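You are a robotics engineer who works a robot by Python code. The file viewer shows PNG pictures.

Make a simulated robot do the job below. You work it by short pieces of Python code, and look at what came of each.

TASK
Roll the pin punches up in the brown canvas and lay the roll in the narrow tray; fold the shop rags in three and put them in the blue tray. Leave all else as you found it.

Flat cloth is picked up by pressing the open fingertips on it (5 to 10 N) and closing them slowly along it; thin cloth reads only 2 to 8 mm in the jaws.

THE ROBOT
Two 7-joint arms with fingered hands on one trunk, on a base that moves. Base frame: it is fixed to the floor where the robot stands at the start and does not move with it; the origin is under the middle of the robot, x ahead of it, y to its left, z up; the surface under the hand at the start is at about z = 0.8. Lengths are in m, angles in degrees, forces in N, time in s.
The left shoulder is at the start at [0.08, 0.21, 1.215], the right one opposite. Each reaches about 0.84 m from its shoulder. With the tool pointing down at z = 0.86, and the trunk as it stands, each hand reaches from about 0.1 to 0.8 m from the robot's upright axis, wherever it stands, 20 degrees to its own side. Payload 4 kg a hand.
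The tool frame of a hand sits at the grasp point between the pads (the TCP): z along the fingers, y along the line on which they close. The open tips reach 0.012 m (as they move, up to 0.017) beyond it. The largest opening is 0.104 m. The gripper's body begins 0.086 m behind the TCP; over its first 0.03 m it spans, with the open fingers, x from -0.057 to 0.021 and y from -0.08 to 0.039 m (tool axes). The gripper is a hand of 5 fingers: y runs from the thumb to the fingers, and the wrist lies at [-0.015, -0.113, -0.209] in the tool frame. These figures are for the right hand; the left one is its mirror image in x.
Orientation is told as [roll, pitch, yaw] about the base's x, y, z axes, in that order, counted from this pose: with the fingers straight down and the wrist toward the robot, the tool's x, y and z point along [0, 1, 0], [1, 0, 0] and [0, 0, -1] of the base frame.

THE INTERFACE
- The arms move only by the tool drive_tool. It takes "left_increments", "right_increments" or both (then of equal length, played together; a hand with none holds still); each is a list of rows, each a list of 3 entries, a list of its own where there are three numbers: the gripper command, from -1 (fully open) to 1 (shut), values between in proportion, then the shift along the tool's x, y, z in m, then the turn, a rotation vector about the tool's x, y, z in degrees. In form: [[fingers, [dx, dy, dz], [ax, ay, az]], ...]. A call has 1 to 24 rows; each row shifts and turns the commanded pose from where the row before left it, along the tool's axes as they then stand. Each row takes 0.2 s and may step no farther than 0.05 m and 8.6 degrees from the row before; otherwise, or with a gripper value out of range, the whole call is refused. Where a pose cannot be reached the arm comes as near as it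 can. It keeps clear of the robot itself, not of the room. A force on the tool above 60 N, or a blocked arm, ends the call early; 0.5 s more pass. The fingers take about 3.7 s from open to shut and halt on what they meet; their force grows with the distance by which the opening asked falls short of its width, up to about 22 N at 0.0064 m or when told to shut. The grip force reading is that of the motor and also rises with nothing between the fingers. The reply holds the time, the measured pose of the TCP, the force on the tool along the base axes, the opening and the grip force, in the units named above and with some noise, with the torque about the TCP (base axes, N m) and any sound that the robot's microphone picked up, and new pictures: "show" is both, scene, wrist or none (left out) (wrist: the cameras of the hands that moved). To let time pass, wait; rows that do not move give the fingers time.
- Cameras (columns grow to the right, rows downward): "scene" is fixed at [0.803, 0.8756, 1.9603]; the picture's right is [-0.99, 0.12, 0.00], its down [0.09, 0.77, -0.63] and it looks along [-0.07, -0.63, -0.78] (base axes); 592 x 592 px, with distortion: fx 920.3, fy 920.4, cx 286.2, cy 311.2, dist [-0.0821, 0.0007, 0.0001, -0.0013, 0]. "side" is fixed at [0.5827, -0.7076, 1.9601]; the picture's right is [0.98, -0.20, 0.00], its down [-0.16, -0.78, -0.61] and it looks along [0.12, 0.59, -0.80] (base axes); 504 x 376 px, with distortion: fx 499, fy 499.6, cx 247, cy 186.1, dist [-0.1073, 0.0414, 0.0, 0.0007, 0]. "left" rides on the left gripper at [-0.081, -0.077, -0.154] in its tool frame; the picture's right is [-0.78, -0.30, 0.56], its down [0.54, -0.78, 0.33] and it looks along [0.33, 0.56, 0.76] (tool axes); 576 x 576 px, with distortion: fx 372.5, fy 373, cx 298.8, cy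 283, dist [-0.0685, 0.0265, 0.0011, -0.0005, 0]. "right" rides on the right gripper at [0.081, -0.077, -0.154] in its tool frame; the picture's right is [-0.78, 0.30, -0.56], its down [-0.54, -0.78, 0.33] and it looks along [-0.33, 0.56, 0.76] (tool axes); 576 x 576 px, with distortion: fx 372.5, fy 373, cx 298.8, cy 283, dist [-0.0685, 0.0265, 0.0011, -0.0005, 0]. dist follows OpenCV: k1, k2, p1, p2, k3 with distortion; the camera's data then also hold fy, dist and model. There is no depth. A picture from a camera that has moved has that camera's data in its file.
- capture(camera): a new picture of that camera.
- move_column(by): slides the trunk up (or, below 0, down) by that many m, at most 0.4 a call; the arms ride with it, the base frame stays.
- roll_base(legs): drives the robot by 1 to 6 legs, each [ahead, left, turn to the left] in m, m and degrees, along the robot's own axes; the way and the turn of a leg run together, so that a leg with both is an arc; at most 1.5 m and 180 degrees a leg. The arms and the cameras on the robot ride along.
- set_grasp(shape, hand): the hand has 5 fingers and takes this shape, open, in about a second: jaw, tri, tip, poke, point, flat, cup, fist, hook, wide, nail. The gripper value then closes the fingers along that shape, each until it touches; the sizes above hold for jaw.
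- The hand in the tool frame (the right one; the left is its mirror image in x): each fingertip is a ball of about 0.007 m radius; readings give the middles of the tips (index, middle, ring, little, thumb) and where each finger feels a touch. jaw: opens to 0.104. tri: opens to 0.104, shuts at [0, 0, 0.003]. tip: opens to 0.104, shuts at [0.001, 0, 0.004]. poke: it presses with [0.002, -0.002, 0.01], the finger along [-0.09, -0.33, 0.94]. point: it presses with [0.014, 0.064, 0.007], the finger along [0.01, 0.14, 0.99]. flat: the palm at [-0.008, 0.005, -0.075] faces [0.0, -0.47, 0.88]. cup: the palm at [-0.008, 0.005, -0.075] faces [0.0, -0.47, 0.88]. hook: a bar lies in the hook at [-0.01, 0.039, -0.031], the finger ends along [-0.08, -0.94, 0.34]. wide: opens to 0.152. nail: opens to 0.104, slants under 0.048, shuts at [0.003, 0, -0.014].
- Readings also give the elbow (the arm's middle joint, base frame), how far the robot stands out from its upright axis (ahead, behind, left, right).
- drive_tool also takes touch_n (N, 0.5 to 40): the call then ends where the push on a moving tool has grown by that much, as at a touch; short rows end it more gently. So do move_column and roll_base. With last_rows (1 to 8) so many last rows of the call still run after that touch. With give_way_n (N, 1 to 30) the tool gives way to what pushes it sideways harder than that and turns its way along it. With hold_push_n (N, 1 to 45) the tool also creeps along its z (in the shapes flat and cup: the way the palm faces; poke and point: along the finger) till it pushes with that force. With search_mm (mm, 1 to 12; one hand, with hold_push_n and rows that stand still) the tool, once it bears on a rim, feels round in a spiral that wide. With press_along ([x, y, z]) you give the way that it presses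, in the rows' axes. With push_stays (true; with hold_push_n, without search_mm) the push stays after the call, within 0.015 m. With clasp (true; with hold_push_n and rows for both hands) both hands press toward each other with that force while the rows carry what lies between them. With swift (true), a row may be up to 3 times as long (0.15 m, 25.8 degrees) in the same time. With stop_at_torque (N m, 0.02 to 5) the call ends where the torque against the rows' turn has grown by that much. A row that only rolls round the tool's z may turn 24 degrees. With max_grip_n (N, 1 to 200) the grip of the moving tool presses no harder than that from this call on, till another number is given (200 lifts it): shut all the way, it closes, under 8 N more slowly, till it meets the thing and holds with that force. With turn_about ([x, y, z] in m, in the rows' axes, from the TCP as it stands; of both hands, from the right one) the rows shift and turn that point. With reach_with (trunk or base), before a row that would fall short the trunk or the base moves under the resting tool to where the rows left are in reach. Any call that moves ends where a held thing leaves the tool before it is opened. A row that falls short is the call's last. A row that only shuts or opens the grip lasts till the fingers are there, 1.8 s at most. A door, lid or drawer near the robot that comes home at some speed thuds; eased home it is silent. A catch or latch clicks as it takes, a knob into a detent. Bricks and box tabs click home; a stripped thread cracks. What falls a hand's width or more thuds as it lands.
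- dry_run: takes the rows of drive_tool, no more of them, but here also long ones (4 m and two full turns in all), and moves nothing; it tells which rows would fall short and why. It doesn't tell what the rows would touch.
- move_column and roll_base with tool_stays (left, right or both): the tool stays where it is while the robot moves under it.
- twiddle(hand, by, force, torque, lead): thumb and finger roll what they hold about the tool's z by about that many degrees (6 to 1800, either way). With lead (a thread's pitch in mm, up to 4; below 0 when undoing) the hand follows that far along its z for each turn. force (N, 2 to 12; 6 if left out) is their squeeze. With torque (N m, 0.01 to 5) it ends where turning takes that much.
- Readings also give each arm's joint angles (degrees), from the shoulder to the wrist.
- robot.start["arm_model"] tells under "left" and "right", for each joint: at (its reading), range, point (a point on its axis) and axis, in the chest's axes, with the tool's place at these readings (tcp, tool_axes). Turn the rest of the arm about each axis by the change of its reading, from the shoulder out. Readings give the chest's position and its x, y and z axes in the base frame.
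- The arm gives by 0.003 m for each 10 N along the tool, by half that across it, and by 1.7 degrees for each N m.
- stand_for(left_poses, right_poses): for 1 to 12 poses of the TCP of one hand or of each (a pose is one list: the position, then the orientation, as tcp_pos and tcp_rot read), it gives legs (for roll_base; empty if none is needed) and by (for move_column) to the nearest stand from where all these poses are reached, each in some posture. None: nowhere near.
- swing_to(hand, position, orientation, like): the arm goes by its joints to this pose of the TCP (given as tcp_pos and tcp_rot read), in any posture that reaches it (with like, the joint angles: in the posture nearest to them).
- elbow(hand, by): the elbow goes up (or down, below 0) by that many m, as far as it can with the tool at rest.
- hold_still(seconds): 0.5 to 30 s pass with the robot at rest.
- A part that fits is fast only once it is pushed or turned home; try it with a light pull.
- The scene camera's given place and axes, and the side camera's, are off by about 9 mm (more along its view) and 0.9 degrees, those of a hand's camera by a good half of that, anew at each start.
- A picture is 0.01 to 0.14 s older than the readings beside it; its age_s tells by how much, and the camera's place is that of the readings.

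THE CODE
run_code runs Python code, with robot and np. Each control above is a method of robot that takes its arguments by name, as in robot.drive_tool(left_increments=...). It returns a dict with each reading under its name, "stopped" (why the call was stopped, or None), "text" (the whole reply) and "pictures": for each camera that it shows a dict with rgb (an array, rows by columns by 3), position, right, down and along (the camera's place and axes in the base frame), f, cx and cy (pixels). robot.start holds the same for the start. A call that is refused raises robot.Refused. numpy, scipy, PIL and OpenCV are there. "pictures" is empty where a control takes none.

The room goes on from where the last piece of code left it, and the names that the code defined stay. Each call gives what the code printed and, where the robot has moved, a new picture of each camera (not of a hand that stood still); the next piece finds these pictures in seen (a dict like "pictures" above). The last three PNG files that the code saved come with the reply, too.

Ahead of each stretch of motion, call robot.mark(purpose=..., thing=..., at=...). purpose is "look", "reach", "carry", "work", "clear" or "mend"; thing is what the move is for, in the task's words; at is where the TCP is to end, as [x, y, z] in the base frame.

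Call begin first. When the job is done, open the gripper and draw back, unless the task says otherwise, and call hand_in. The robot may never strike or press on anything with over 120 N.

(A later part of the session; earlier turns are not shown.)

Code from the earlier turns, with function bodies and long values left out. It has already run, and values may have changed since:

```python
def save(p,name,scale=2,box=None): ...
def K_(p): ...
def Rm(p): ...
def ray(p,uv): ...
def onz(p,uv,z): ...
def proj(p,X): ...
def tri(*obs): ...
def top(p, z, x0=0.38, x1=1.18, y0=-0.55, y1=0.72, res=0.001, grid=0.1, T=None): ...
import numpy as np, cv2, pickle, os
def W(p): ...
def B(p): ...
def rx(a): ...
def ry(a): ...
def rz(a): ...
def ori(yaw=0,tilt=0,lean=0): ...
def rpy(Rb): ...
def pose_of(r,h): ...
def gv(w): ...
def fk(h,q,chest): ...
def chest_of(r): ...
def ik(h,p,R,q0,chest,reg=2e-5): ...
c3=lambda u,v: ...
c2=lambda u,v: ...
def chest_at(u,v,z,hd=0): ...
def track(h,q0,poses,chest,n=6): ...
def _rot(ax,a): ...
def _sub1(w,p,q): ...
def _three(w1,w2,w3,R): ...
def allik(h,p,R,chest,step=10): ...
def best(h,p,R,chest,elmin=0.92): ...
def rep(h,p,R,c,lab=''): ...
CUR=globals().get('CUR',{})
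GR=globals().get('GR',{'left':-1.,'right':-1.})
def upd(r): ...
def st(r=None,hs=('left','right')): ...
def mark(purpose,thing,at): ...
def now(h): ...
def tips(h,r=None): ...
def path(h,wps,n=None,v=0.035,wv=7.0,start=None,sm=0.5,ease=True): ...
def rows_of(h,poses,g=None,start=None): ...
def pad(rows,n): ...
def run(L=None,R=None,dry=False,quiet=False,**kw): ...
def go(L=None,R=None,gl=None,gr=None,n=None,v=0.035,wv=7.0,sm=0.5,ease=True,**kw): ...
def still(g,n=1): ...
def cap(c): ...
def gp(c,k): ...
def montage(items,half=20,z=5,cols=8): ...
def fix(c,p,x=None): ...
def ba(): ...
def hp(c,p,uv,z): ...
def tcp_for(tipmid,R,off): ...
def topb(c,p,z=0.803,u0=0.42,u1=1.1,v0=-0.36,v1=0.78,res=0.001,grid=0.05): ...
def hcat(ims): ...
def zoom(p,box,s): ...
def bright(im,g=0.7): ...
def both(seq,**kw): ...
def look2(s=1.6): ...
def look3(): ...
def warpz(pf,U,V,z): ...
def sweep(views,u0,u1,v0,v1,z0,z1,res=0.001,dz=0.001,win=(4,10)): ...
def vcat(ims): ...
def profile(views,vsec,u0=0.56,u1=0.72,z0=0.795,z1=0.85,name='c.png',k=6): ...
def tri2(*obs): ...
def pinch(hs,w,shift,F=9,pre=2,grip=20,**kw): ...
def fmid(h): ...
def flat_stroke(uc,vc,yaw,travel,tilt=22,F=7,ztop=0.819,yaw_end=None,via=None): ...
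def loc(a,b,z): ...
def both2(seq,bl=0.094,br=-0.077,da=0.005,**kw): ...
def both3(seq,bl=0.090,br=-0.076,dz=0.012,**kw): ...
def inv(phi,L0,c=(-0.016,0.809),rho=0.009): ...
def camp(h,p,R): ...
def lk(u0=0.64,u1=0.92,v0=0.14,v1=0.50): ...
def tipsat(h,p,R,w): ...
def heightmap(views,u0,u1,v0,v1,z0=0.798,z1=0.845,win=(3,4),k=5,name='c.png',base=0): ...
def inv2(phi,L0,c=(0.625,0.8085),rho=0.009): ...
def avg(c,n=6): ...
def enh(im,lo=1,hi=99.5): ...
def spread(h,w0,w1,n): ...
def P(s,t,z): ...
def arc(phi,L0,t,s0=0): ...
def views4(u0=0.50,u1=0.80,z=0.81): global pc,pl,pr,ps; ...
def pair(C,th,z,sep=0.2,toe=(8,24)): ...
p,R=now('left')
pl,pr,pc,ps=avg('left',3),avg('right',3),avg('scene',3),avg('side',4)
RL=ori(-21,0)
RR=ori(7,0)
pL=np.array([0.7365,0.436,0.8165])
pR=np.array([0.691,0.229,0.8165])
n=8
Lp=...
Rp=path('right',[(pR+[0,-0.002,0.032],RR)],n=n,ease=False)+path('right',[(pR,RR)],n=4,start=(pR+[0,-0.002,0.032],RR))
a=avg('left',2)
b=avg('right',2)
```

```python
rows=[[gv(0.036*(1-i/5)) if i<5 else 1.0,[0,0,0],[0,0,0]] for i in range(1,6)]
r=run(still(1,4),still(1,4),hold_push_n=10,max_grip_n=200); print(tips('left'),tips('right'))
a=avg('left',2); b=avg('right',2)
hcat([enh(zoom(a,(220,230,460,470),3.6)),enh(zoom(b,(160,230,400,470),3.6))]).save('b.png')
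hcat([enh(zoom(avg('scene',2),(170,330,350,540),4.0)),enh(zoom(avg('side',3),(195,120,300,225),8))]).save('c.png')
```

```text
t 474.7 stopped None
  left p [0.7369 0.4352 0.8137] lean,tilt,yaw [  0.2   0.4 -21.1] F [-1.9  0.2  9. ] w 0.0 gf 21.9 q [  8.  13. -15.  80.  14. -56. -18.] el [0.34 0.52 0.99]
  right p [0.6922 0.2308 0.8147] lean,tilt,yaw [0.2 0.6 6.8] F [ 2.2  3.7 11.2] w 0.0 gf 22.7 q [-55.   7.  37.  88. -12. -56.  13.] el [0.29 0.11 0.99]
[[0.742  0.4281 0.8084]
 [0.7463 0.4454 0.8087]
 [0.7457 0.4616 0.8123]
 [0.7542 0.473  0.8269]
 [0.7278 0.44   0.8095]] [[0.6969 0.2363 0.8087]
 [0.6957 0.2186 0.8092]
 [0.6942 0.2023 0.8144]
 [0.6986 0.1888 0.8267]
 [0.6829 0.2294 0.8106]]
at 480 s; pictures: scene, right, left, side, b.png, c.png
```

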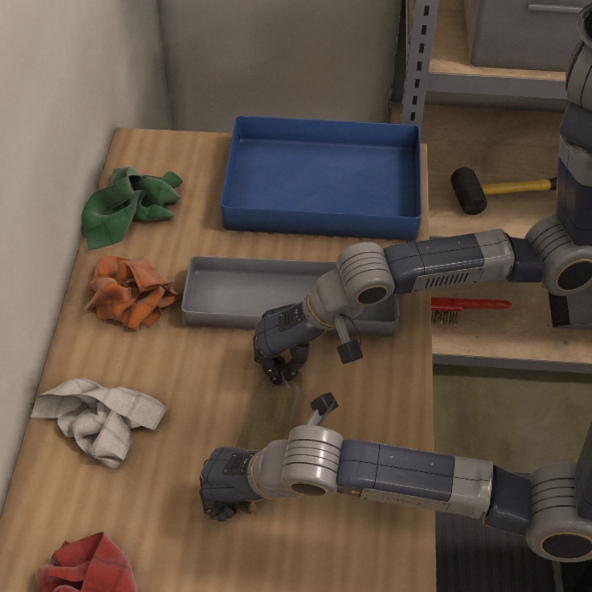

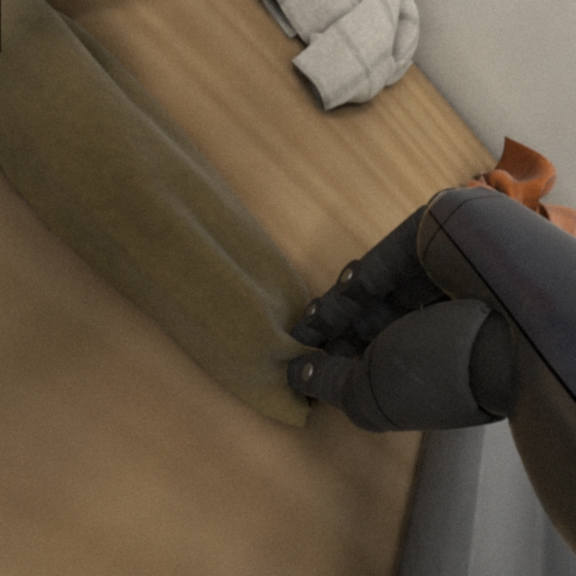

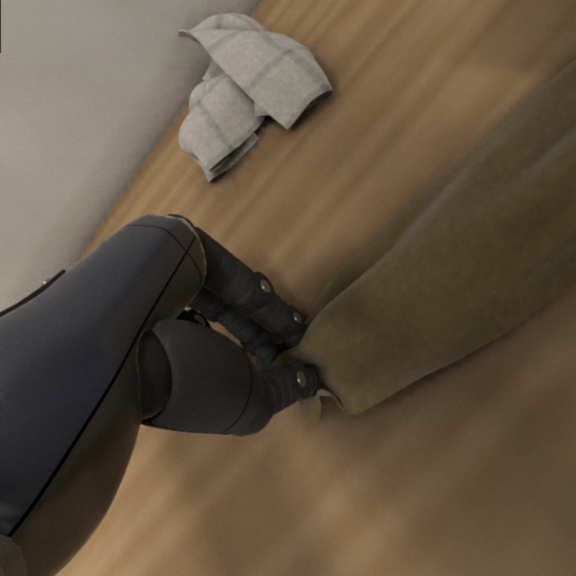

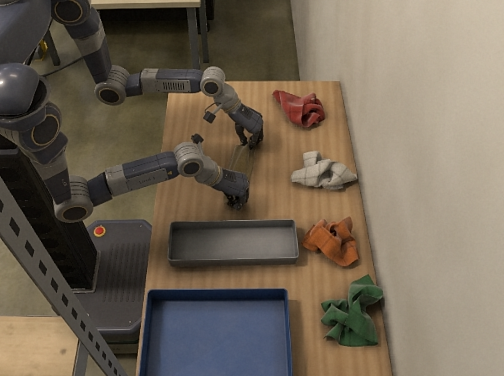

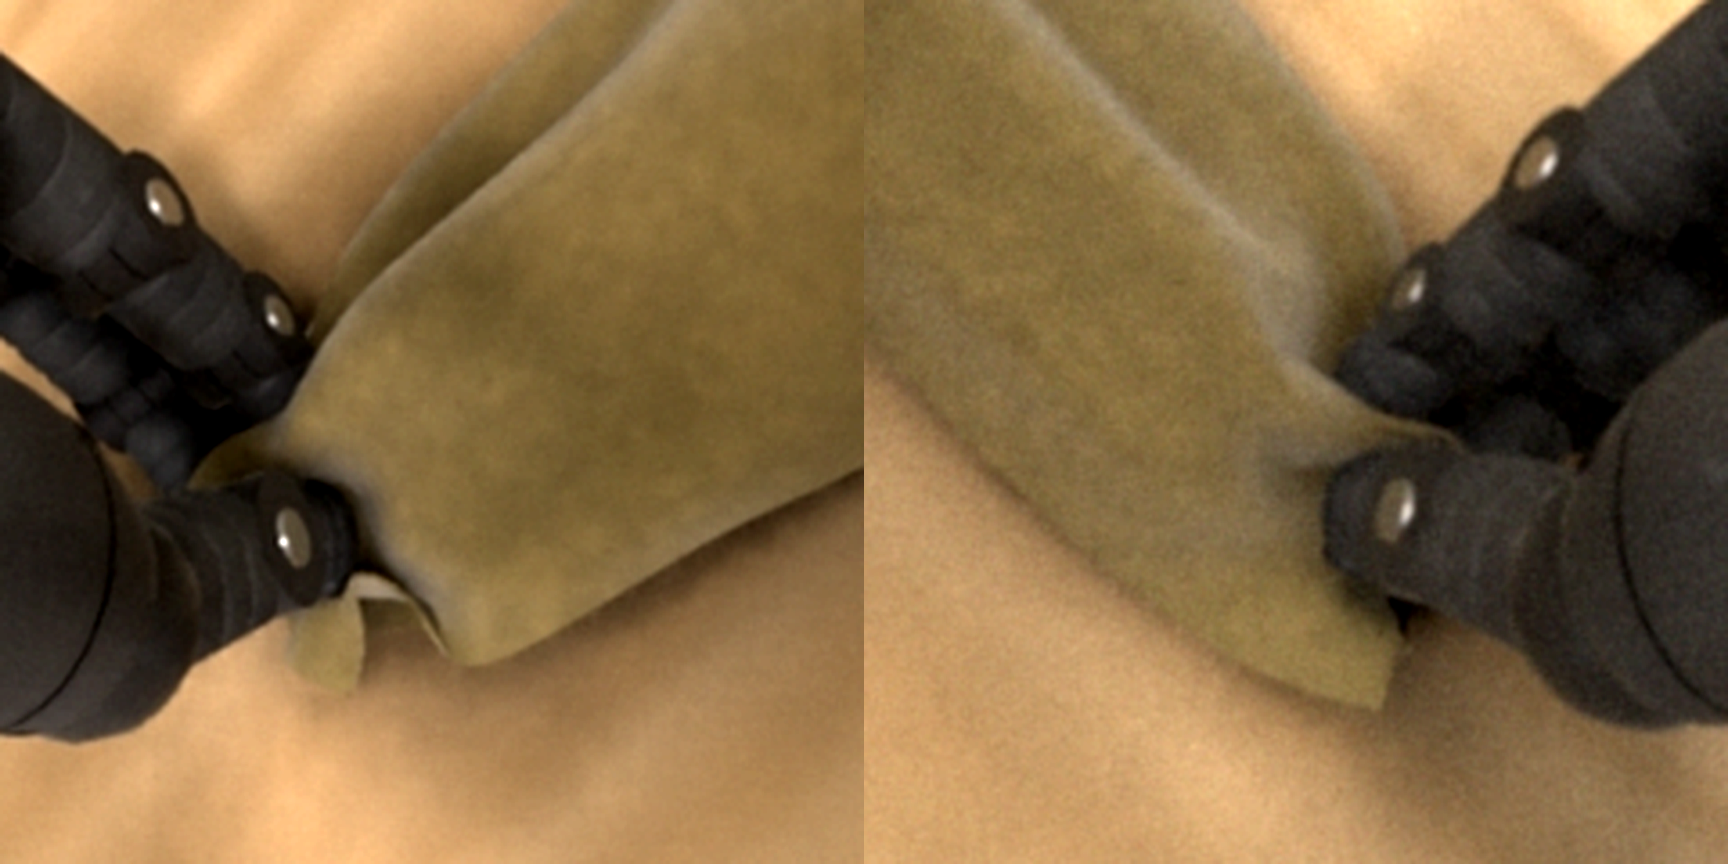

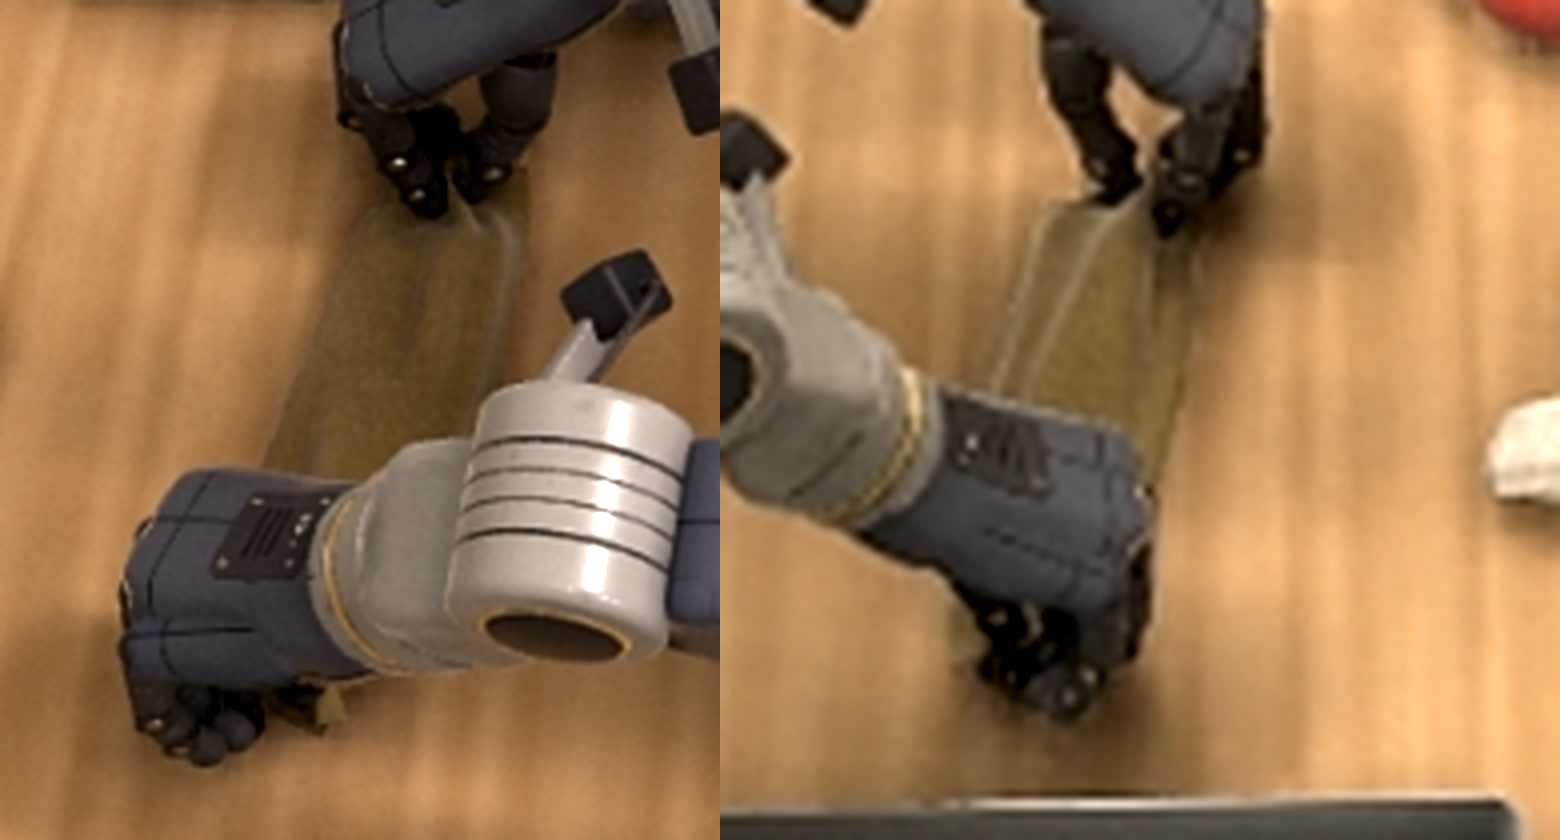

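```python
pl0,Rl0=now('left'); pr0,Rr0=now('right')
ax=(pl0-pr0); ax[2]=0; print(np.linalg.norm(ax)); ax/=np.linalg.norm(ax)
mark('carry','roll',[0.78,0.079,0.835])
a=pl0-ax*0.004; a[2]=0.848; b=pr0+ax*0.004; b[2]=0.848
r=go(L=[(a,Rl0)],R=[(b,Rr0)],v=0.006)
a=avg('left',2); b=avg('right',2)
hcat([enh(zoom(a,(220,130,576,486),2.4)),enh(zoom(b,(44,130,400,486),2.4))]).save('b.png')
hcat([enh(zoom(avg('scene',2),(170,330,350,540),4.0)),enh(zoom(avg('side',3),(195,120,300,225),8))]).save('c.png')
```

```text
0.2092015296311191
t 482.7 stopped None
  left p [0.7357 0.4323 0.8426] lean,tilt,yaw [  0.2   0.1 -21.1] F [-3.1  0.  -3. ] w 0.0 gf 22.1 q [  8.  14. -15.  85.  13. -62. -16.] el [0.34 0.52 0.99]
  right p [0.6924 0.2326 0.8427] lean,tilt,yaw [0.  0.2 6.8] F [ 0.5  0.6 -1.2] w 0.0 gf 22.0 q [-54.   8.  37.  92. -12. -62.  12.] el [0.3  0.12 0.99]
at 483 s; pictures: scene, right, left, side, b.png, c.png
```

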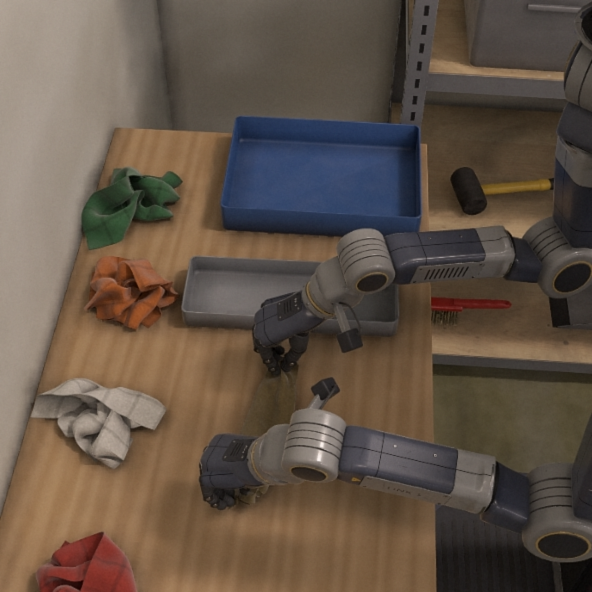

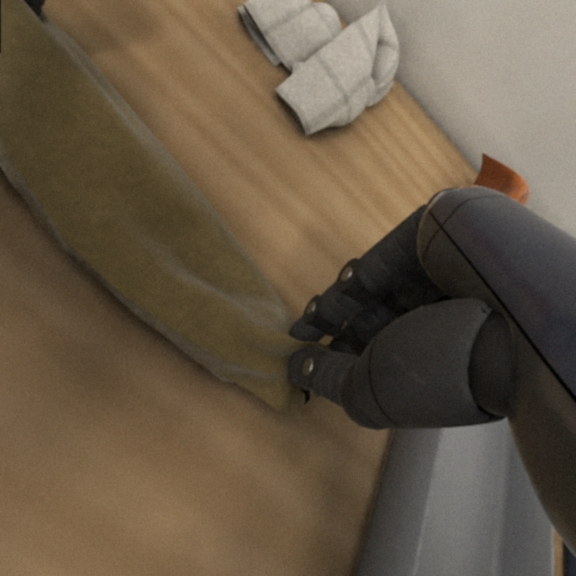

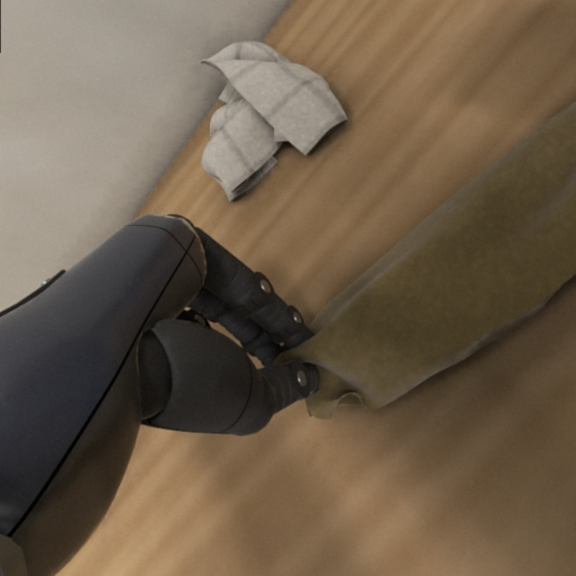

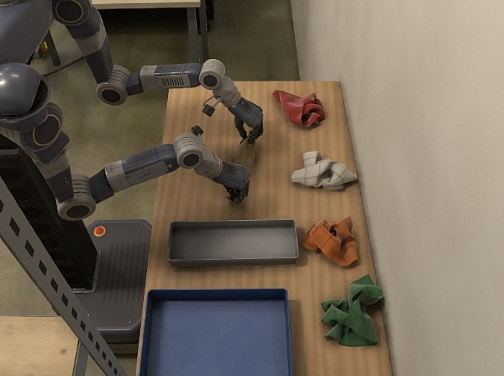

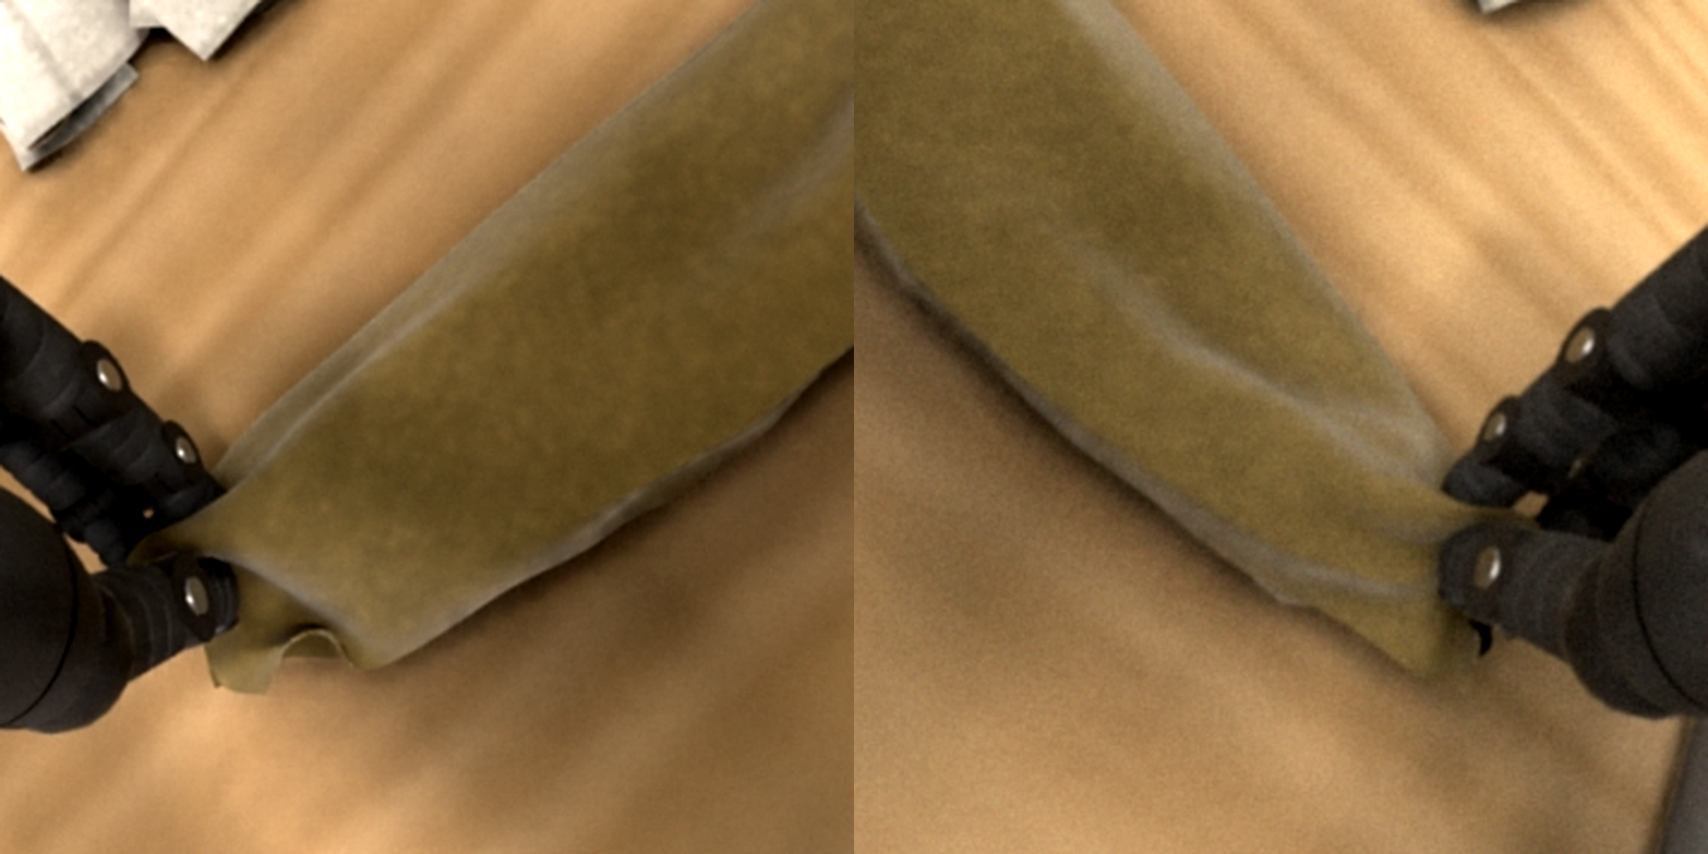

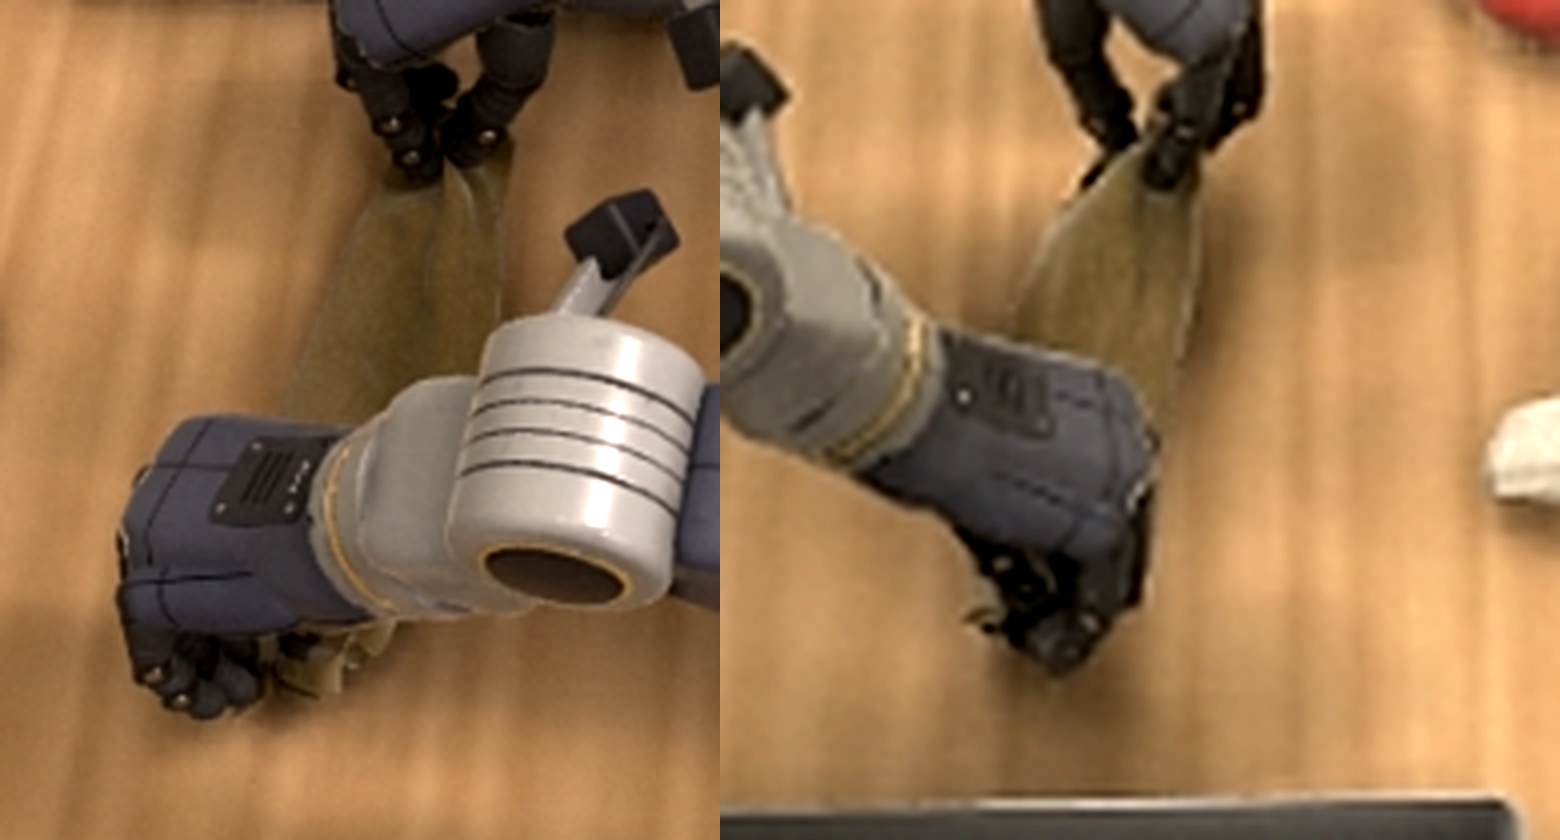

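```python
pl0,Rl0=now('left'); pr0,Rr0=now('right')
a=pl0-ax*0.001+[0,0,0.03]; b=pr0+ax*0.001+[0,0,0.03]
r=go(L=[(a,Rl0)],R=[(b,Rr0)],v=0.008)
pl=avg('left',2); pr=avg('right',2); pc=avg('scene',2); ps=avg('side',3)
hcat([enh(zoom(pl,(220,130,576,486),2.4)),enh(zoom(pr,(44,130,400,486),2.4))]).save('b.png')
hcat([enh(zoom(pc,(170,330,350,540),4.0)),enh(zoom(ps,(195,120,300,225),8))]).save('c.png')
```

```text
t 484.7 stopped None
  left p [0.7363 0.4311 0.8731] lean,tilt,yaw [  0.2  -0.  -21.1] F [-3.7  0.6 -3.4] w 0.0 gf 21.9 q [  8.  15. -15.  89.  13. -68. -15.] el [0.35 0.52 0.99]
  right p [0.6927 0.2329 0.8724] lean,tilt,yaw [-0.   0.2  6.7] F [ 2.1  0.7 -1.9] w 0.0 gf 21.5 q [-54.  10.  36.  96. -13. -68.  10.] el [0.3  0.13 0.99]
at 485 s; pictures: scene, right, left, side, b.png, c.png
```

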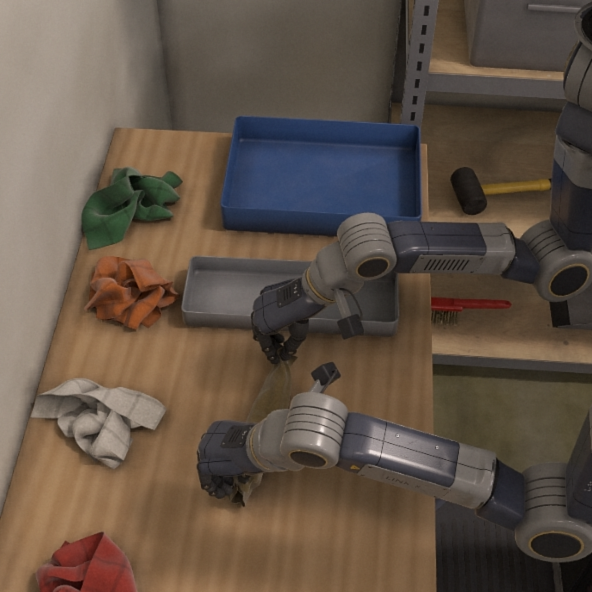

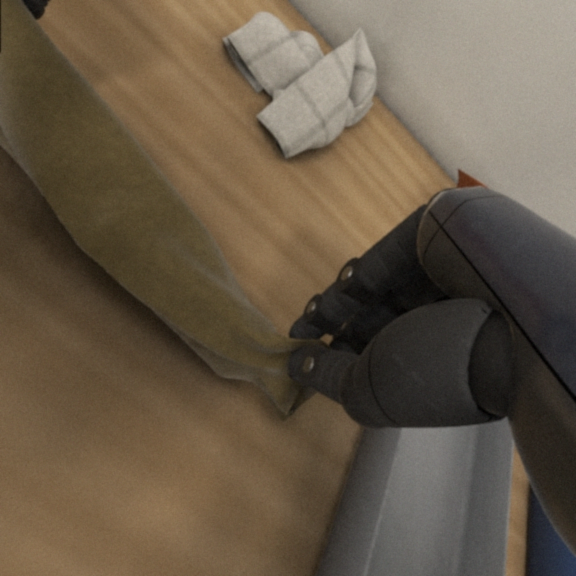

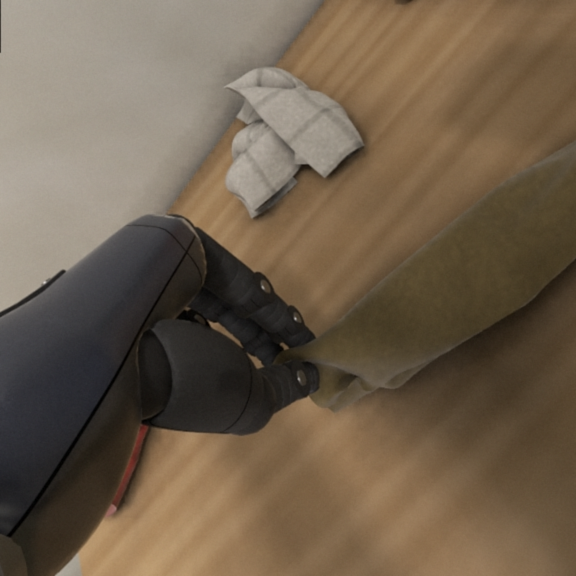

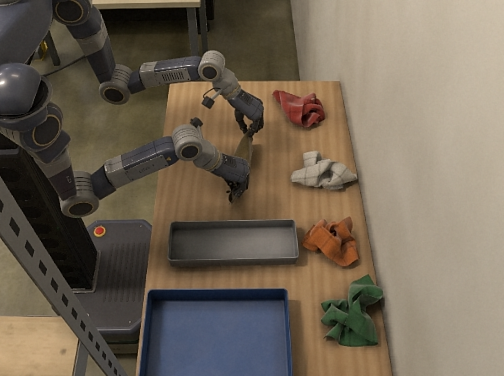

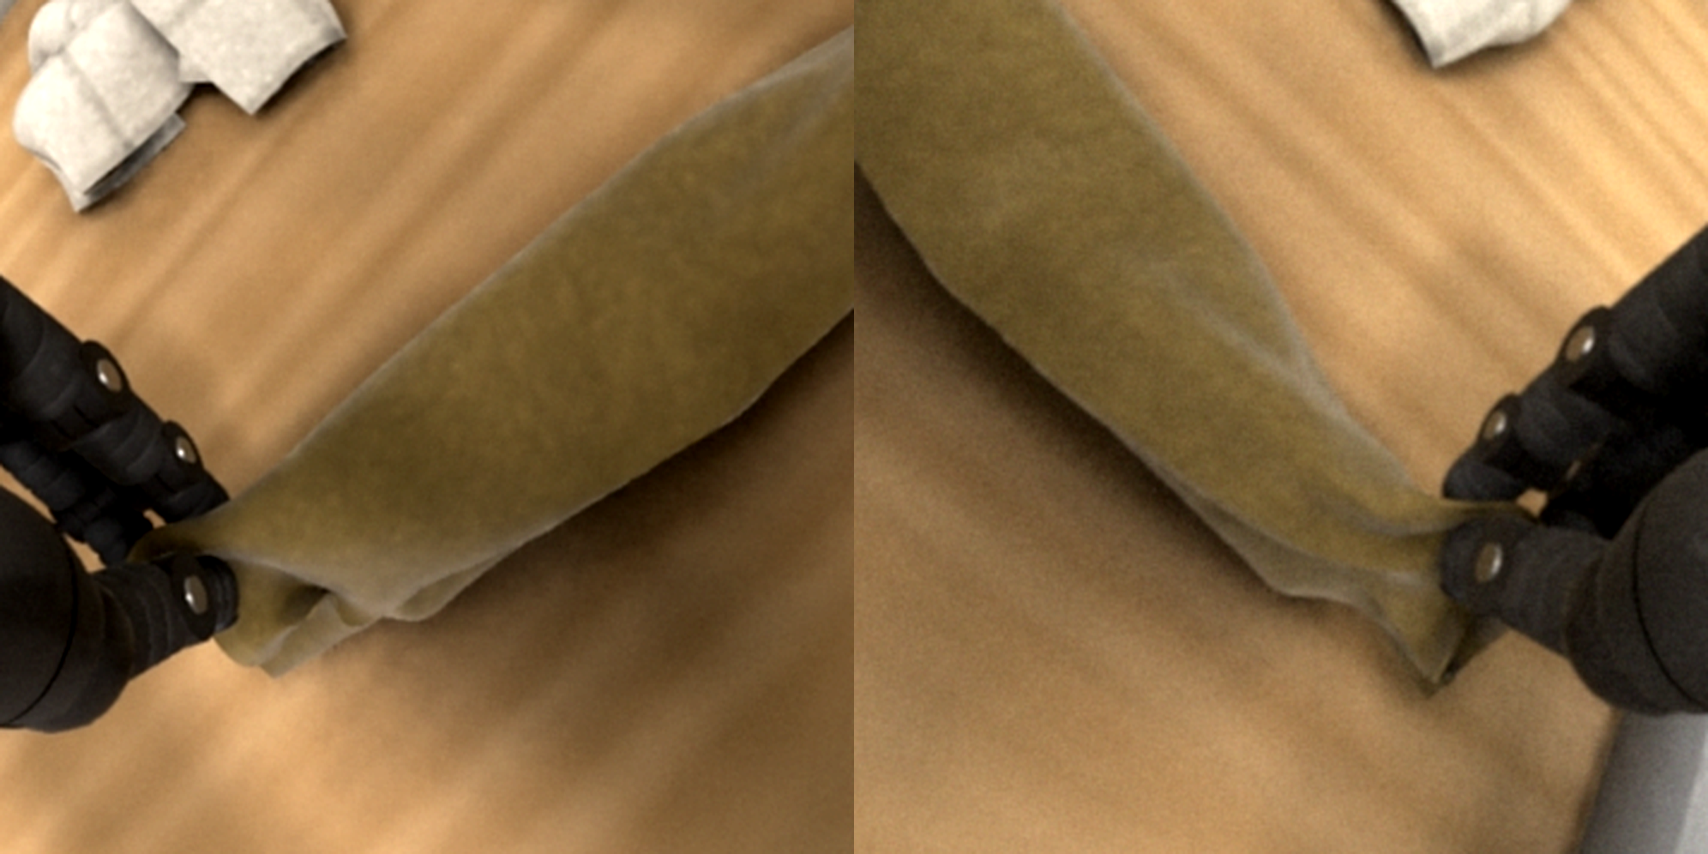

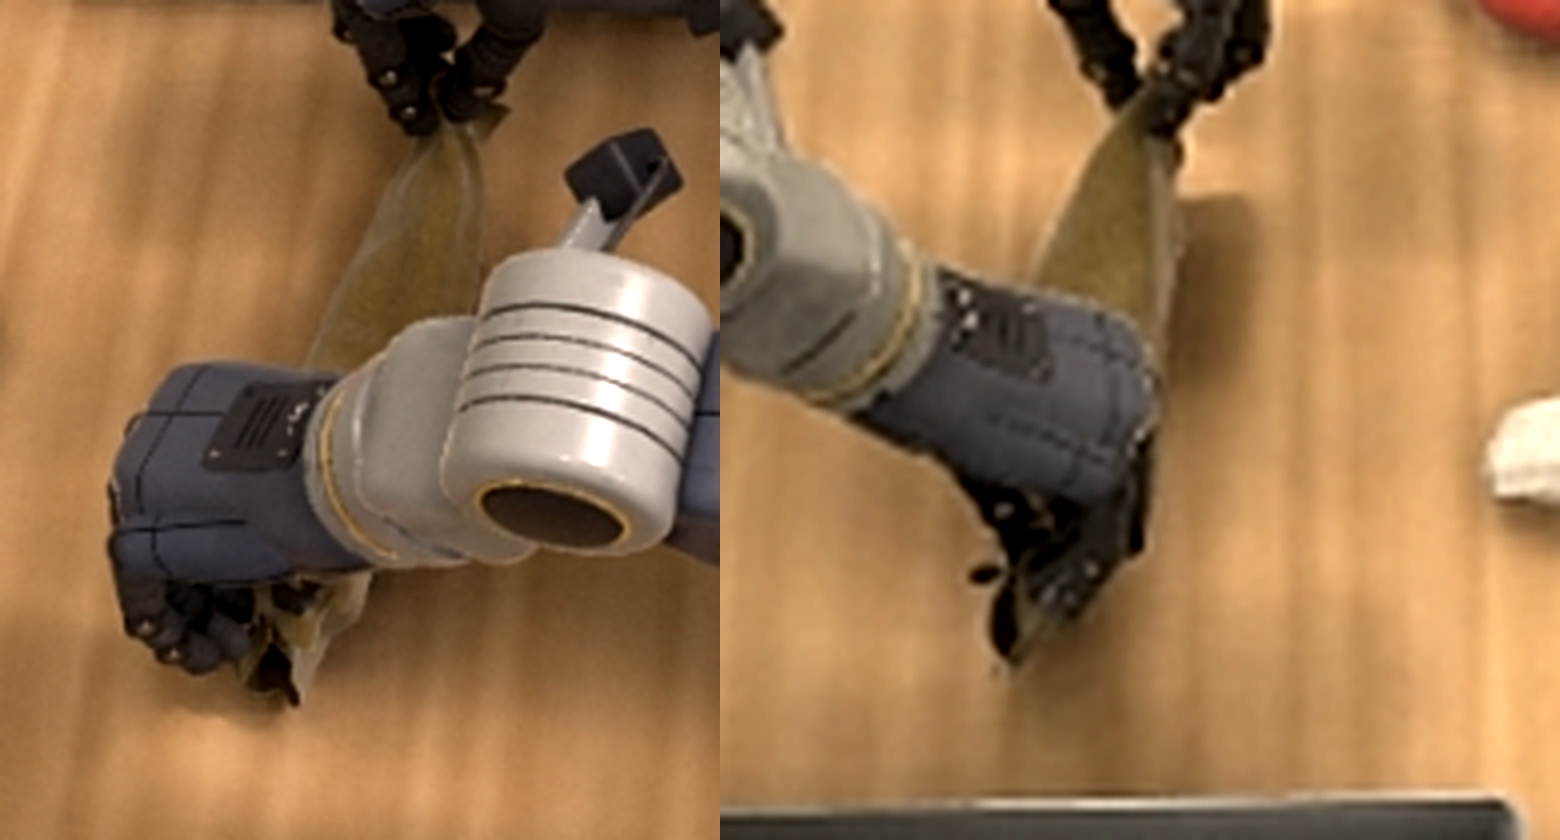

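```python
pl0,Rl0=now('left'); pr0,Rr0=now('right')
nrm=np.array([ax[1],-ax[0],0]); mid=(pl0+pr0)/2
def ray(c,p,uv):
    a=hp(c,p,uv,0.80); b=hp(c,p,uv,0.90); return b,(a-b)/np.linalg.norm(a-b)
for c,p,uv in [('left',pl,(530,302)),('left',pl,(450,352)),('right',pr,(75,242)),('right',pr,(170,325)),('left',pl,(470,208)),('right',pr,(170,188))]:
    o,d=ray(c,p,uv); s=((mid-o)@nrm)/(d@nrm); X=o+s*d; print(c,uv,X.round(3),'t %.3f'%((X-mid)@ax),'slope %.1f'%np.degrees(np.arctan2(-d[2],d@nrm)))
print(B(np.array([CUR['robot x, y, heading'][0],CUR['robot x, y, heading'][1],0])),CUR['robot x, y, heading'])
```

```text
Traceback (most recent call last):
  File "code166", line 6, in <module>
    o,d=ray(c,p,uv); s=((mid-o)@nrm)/(d@nrm); X=o+s*d; print(c,uv,X.round(3),'t %.3f'%((X-mid)@ax),'slope %.1f'%np.degrees(np.arctan2(-d[2],d@nrm)))
        ~~~^^^^^^^^
  File "code166", line 4, in ray
    a=hp(c,p,uv,0.80); b=hp(c,p,uv,0.90); return b,(a-b)/np.linalg.norm(a-b)
  File "code18", line 5, in hp
    def hp(c,p,uv,z): return B(onz(fix(c,p),uv,z))
                               ~~~^^^^^^^^^^^^^^^
  File "code2", line 9, in onz
    o,d=ray(p,uv); return o+d*(z-o[2])/d[2]
        ~~~^^^^^^
TypeError: ray() missing 1 required positional argument: 'uv'
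at 485 s; pictures: none, as the robot has not moved
```

```python
print({k:(v if k!='rgb' else None) for k,v in fix('left',pl).items()})
def ray(p,uv):
    K=np.array([[p['f'],0,p['cx']],[0,p.get('fy',p['f']),p['cy']],[0,0,1.]])
    x,y=cv2.undistortPointsIter(np.array([[uv]],float),K,np.array(p.get('dist',[0]*5),float),None,None,(3,50,1e-9))[0,0] if hasattr(cv2,'undistortPointsIter') else cv2.undistortPoints(np.array([[uv]],float),K,np.array(p.get('dist',[0]*5),float))[0,0]
    d=np.array(p['along'])+x*np.array(p['right'])+y*np.array(p['down'])
    return np.array(p['position'],float),d/np.linalg.norm(d)
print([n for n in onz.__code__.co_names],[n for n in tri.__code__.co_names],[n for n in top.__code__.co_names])
print(hp('scene',pc,(253.8,511),0.802),'expect 0.7139 0.4513')
def rayb(c,p,uv):
    a=hp(c,p,uv,0.80); b=hp(c,p,uv,0.90); return b,(a-b)/np.linalg.norm(a-b)
for c,p,uv in [('left',pl,(530,302)),('left',pl,(450,352)),('right',pr,(75,242)),('right',pr,(170,325)),('left',pl,(470,208)),('right',pr,(170,188))]:
    o,d=rayb(c,p,uv); s=((mid-o)@nrm)/(d@nrm); X=o+s*d; print(c,uv,X.round(3),'t %.3f'%((X-mid)@ax),'slope %.1f'%np.degrees(np.arctan2(-d[2],d@nrm)))
print(B(np.array([CUR['robot x, y, heading'][0],CUR['robot x, y, heading'][1],0])),CUR['robot x, y, heading'])
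```

```text
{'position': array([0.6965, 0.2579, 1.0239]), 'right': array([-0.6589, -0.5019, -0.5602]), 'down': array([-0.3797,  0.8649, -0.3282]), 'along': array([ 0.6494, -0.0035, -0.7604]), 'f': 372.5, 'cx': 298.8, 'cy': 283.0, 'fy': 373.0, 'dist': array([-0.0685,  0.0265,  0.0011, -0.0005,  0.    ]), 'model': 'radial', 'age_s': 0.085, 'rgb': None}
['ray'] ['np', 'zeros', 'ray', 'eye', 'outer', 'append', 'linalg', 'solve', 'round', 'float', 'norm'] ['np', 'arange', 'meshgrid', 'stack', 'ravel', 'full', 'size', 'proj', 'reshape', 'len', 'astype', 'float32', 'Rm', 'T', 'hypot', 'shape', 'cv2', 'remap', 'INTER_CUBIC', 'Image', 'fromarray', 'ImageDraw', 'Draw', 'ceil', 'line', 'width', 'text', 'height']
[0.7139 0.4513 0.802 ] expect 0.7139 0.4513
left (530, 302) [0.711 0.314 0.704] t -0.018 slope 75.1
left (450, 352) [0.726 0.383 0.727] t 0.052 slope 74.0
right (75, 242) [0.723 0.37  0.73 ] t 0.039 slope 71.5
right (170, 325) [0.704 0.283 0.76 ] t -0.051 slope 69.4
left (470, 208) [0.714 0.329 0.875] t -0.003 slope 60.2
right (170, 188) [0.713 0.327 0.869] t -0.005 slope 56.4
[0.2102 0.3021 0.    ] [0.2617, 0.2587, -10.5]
at 485 s; pictures: none, as the robot has not moved
```

```python
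sep=np.linalg.norm((pl0-pr0)[:2]); print(sep)
r=go(L=[(np.r_[pl0[:2],0.927],Rl0)],R=[(np.r_[pr0[:2],0.927],Rr0)],v=0.011)
pl0,Rl0=now('left'); pr0,Rr0=now('right')
def base_now():
    x=CUR['robot x, y, heading']; return B(np.array([x[0],x[1],0]))[:2],x[2]+10.5
def moved(p,R,b0,h0,b1,h1):
    Q=rz(h1-h0); return Q@(np.array(p)-np.r_[b0,0])+np.r_[b1,0],Q@R
def pair_path(pa,Ra,pb,Rb,C1,dth,n,dz=0):
    C0=(pa+pb)/2; L=[];Rr=[]
    for i in range(1,n+1):
        s=i/n; s=0.5*s+0.5*(3*s*s-2*s**3); Q=rz(dth*s); C=C0+(np.r_[C1,C0[2]+dz]-C0)*s
        L.append((C+Q@(pa-C0),Q@Ra)); Rr.append((C+Q@(pb-C0),Q@Rb))
    return L,Rr
b0,h0=base_now(); b1=np.array([0.235,0.32]); h1=-35
pa,Ra=moved(pl0,Rl0,b0,h0,b1,h1); pb,Rb=moved(pr0,Rr0,b0,h0,b1,h1); print(pa,pb)
th=np.degrees(np.arctan2(*(pa-pb)[[1,0]])); print(th)
L,Rr=pair_path(pa,Ra,pb,Rb,(0.685,0.077),-th,10)
for dz in (0.03,0.06,0.095): L.append((L[9][0]-[0,0,dz],L[9][1])); Rr.append((Rr[9][0]-[0,0,dz],Rr[9][1]))
L=[moved(p,R,b1,h1,b0,h0) for p,R in L]; Rr=[moved(p,R,b1,h1,b0,h0) for p,R in Rr]
r=run(rows_of('left',L),rows_of('right',Rr),dry=True)
pl=avg('left',2); pr=avg('right',2); pc=avg('scene',2); ps=avg('side',3)
hcat([enh(zoom(pc,(170,310,350,520),4.0)),enh(zoom(ps,(195,105,300,210),8))]).save('c.png')
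```

```text
0.2028714371221341
t 486.5 stopped None
  left p [0.7359 0.4308 0.927 ] lean,tilt,yaw [  0.2  -0.  -21.1] F [-1.5 -0.8 -2.4] w 0.0 gf 22.2 q [  7.  19. -14.  96.  13. -78. -12.] el [0.37 0.52 1.  ]
  right p [0.6923 0.233  0.9273] lean,tilt,yaw [-0.1  0.2  6.7] F [ 0.7  1.8 -3.5] w 0.0 gf 21.9 q [-52.  15.  35. 103. -14. -78.   6.] el [0.32 0.14 0.99]
[0.7395 0.1239 0.927 ] [ 0.5903 -0.0132  0.9273]
42.5799207066373
DRY: every row is in reach
left fingertips at the last pose, as now bent (base frame): [[0.861, 0.258, 0.827], [0.877, 0.265, 0.827], [0.89, 0.275, 0.832], [0.905, 0.276, 0.846], [0.861, 0.275, 0.828]]
right fingertips at the last pose, as now bent (base frame): [[0.689, 0.18, 0.828], [0.671, 0.173, 0.828], [0.659, 0.164, 0.833], [0.65, 0.151, 0.845], [0.676, 0.188, 0.83]]
at 487 s; pictures: scene, right, left, side, c.png
```

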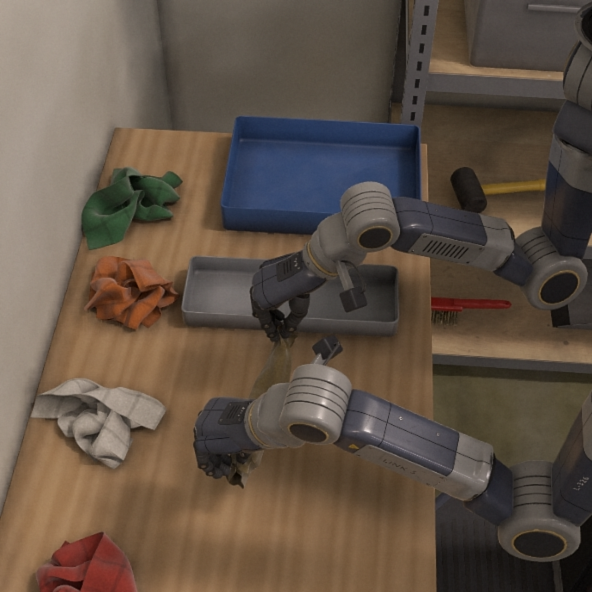

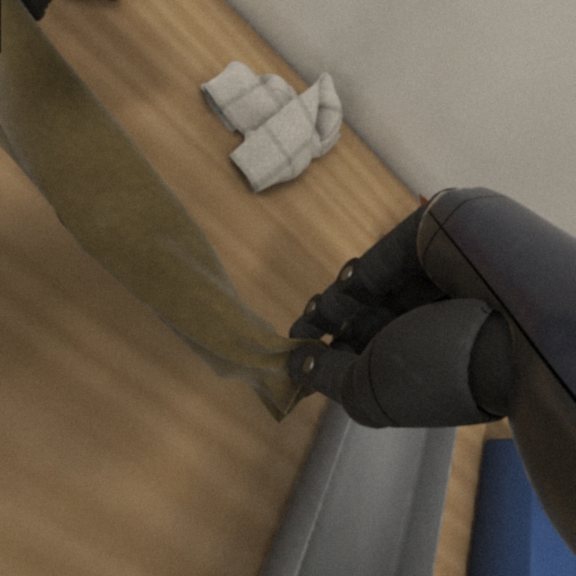

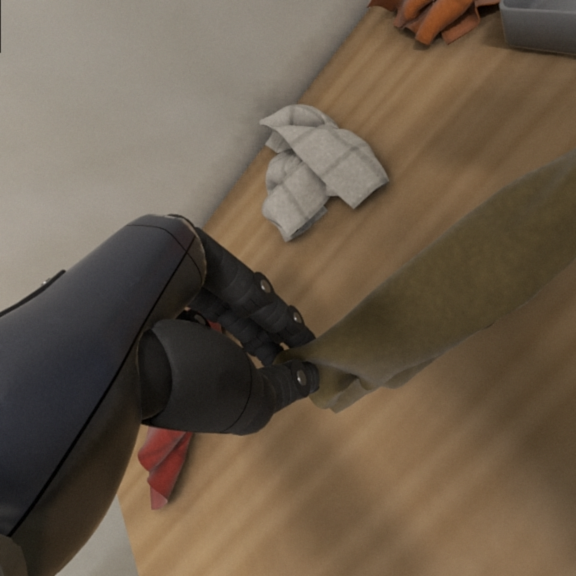

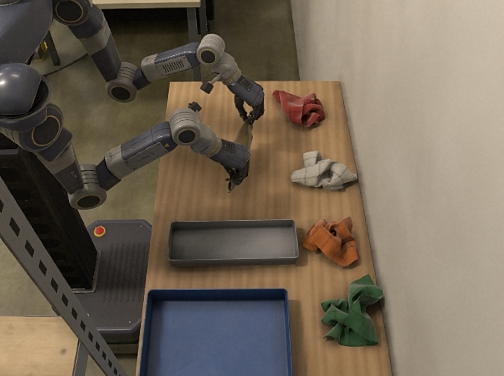

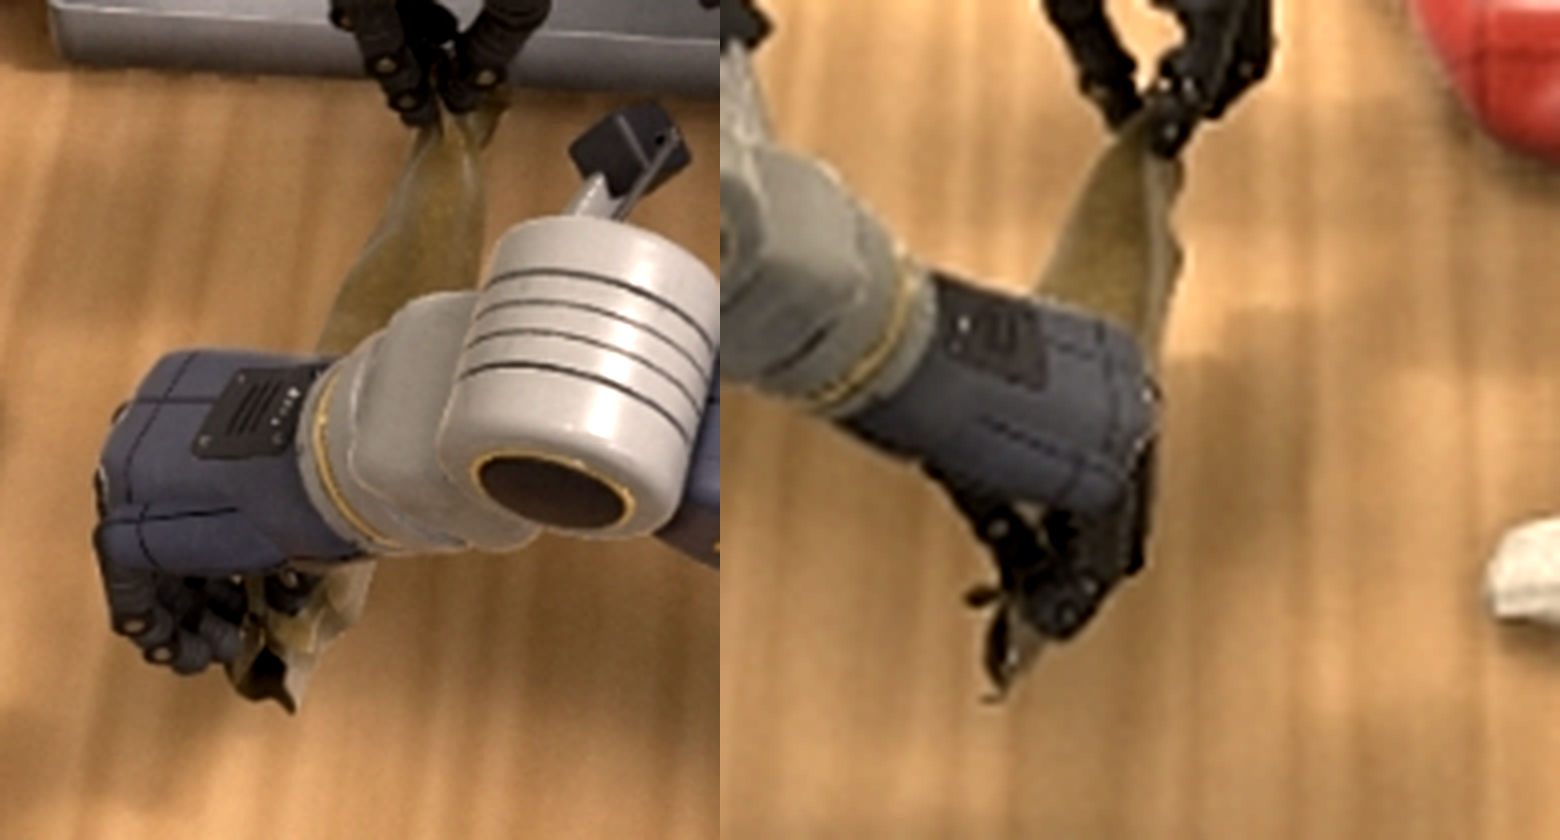

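```python
def leg_to(b1,h1):
    b0,h0=base_now(); th=np.radians(h1-h0); D=(rz(-h0)@np.r_[np.array(b1)-b0,0])[:2]
    V=np.eye(2) if abs(th)<1e-4 else np.array([[np.sin(th),-(1-np.cos(th))],[1-np.cos(th),np.sin(th)]])/th
    d=np.linalg.solve(V,D); return [float(d[0]),float(d[1]),float(h1-h0)]
mark('carry','roll',[0.786,0.077,0.835])
lg=leg_to(b1,h1); print(lg)
r=robot.roll_base(legs=[lg],touch_n=20); upd(r); st(); print(base_now())
pl=avg('left',1); pr=avg('right',1); pc=avg('scene',2); ps=avg('side',3)
hcat([enh(zoom(pc,(150,170,450,400),3.0)),enh(zoom(ps,(150,150,320,290),5))]).save('c.png')
```

```text
[0.01856992053465747, 0.024962349646823676, -35.0]
t 492.6 stopped None
  left p [0.743  0.1259 0.9269] lean,tilt,yaw [  0.2   0.1 -55.9] F [-1.1  1.7 -0.4] w 0.0 gf 22.2 q [  7.  19. -14.  96.  13. -78. -12.] el [0.49 0.41 1.  ]
  right p [ 0.594  -0.0118  0.9272] lean,tilt,yaw [  0.    0.2 -28.1] F [ 1.4 -1.3 -3. ] w 0.0 gf 22.5 q [-52.  15.  35. 103. -14. -78.   6.] el [0.24 0.13 0.99]
(array([0.2352, 0.3163]), -34.7)
at 494 s; pictures: scene, right, left, side, c.png
```

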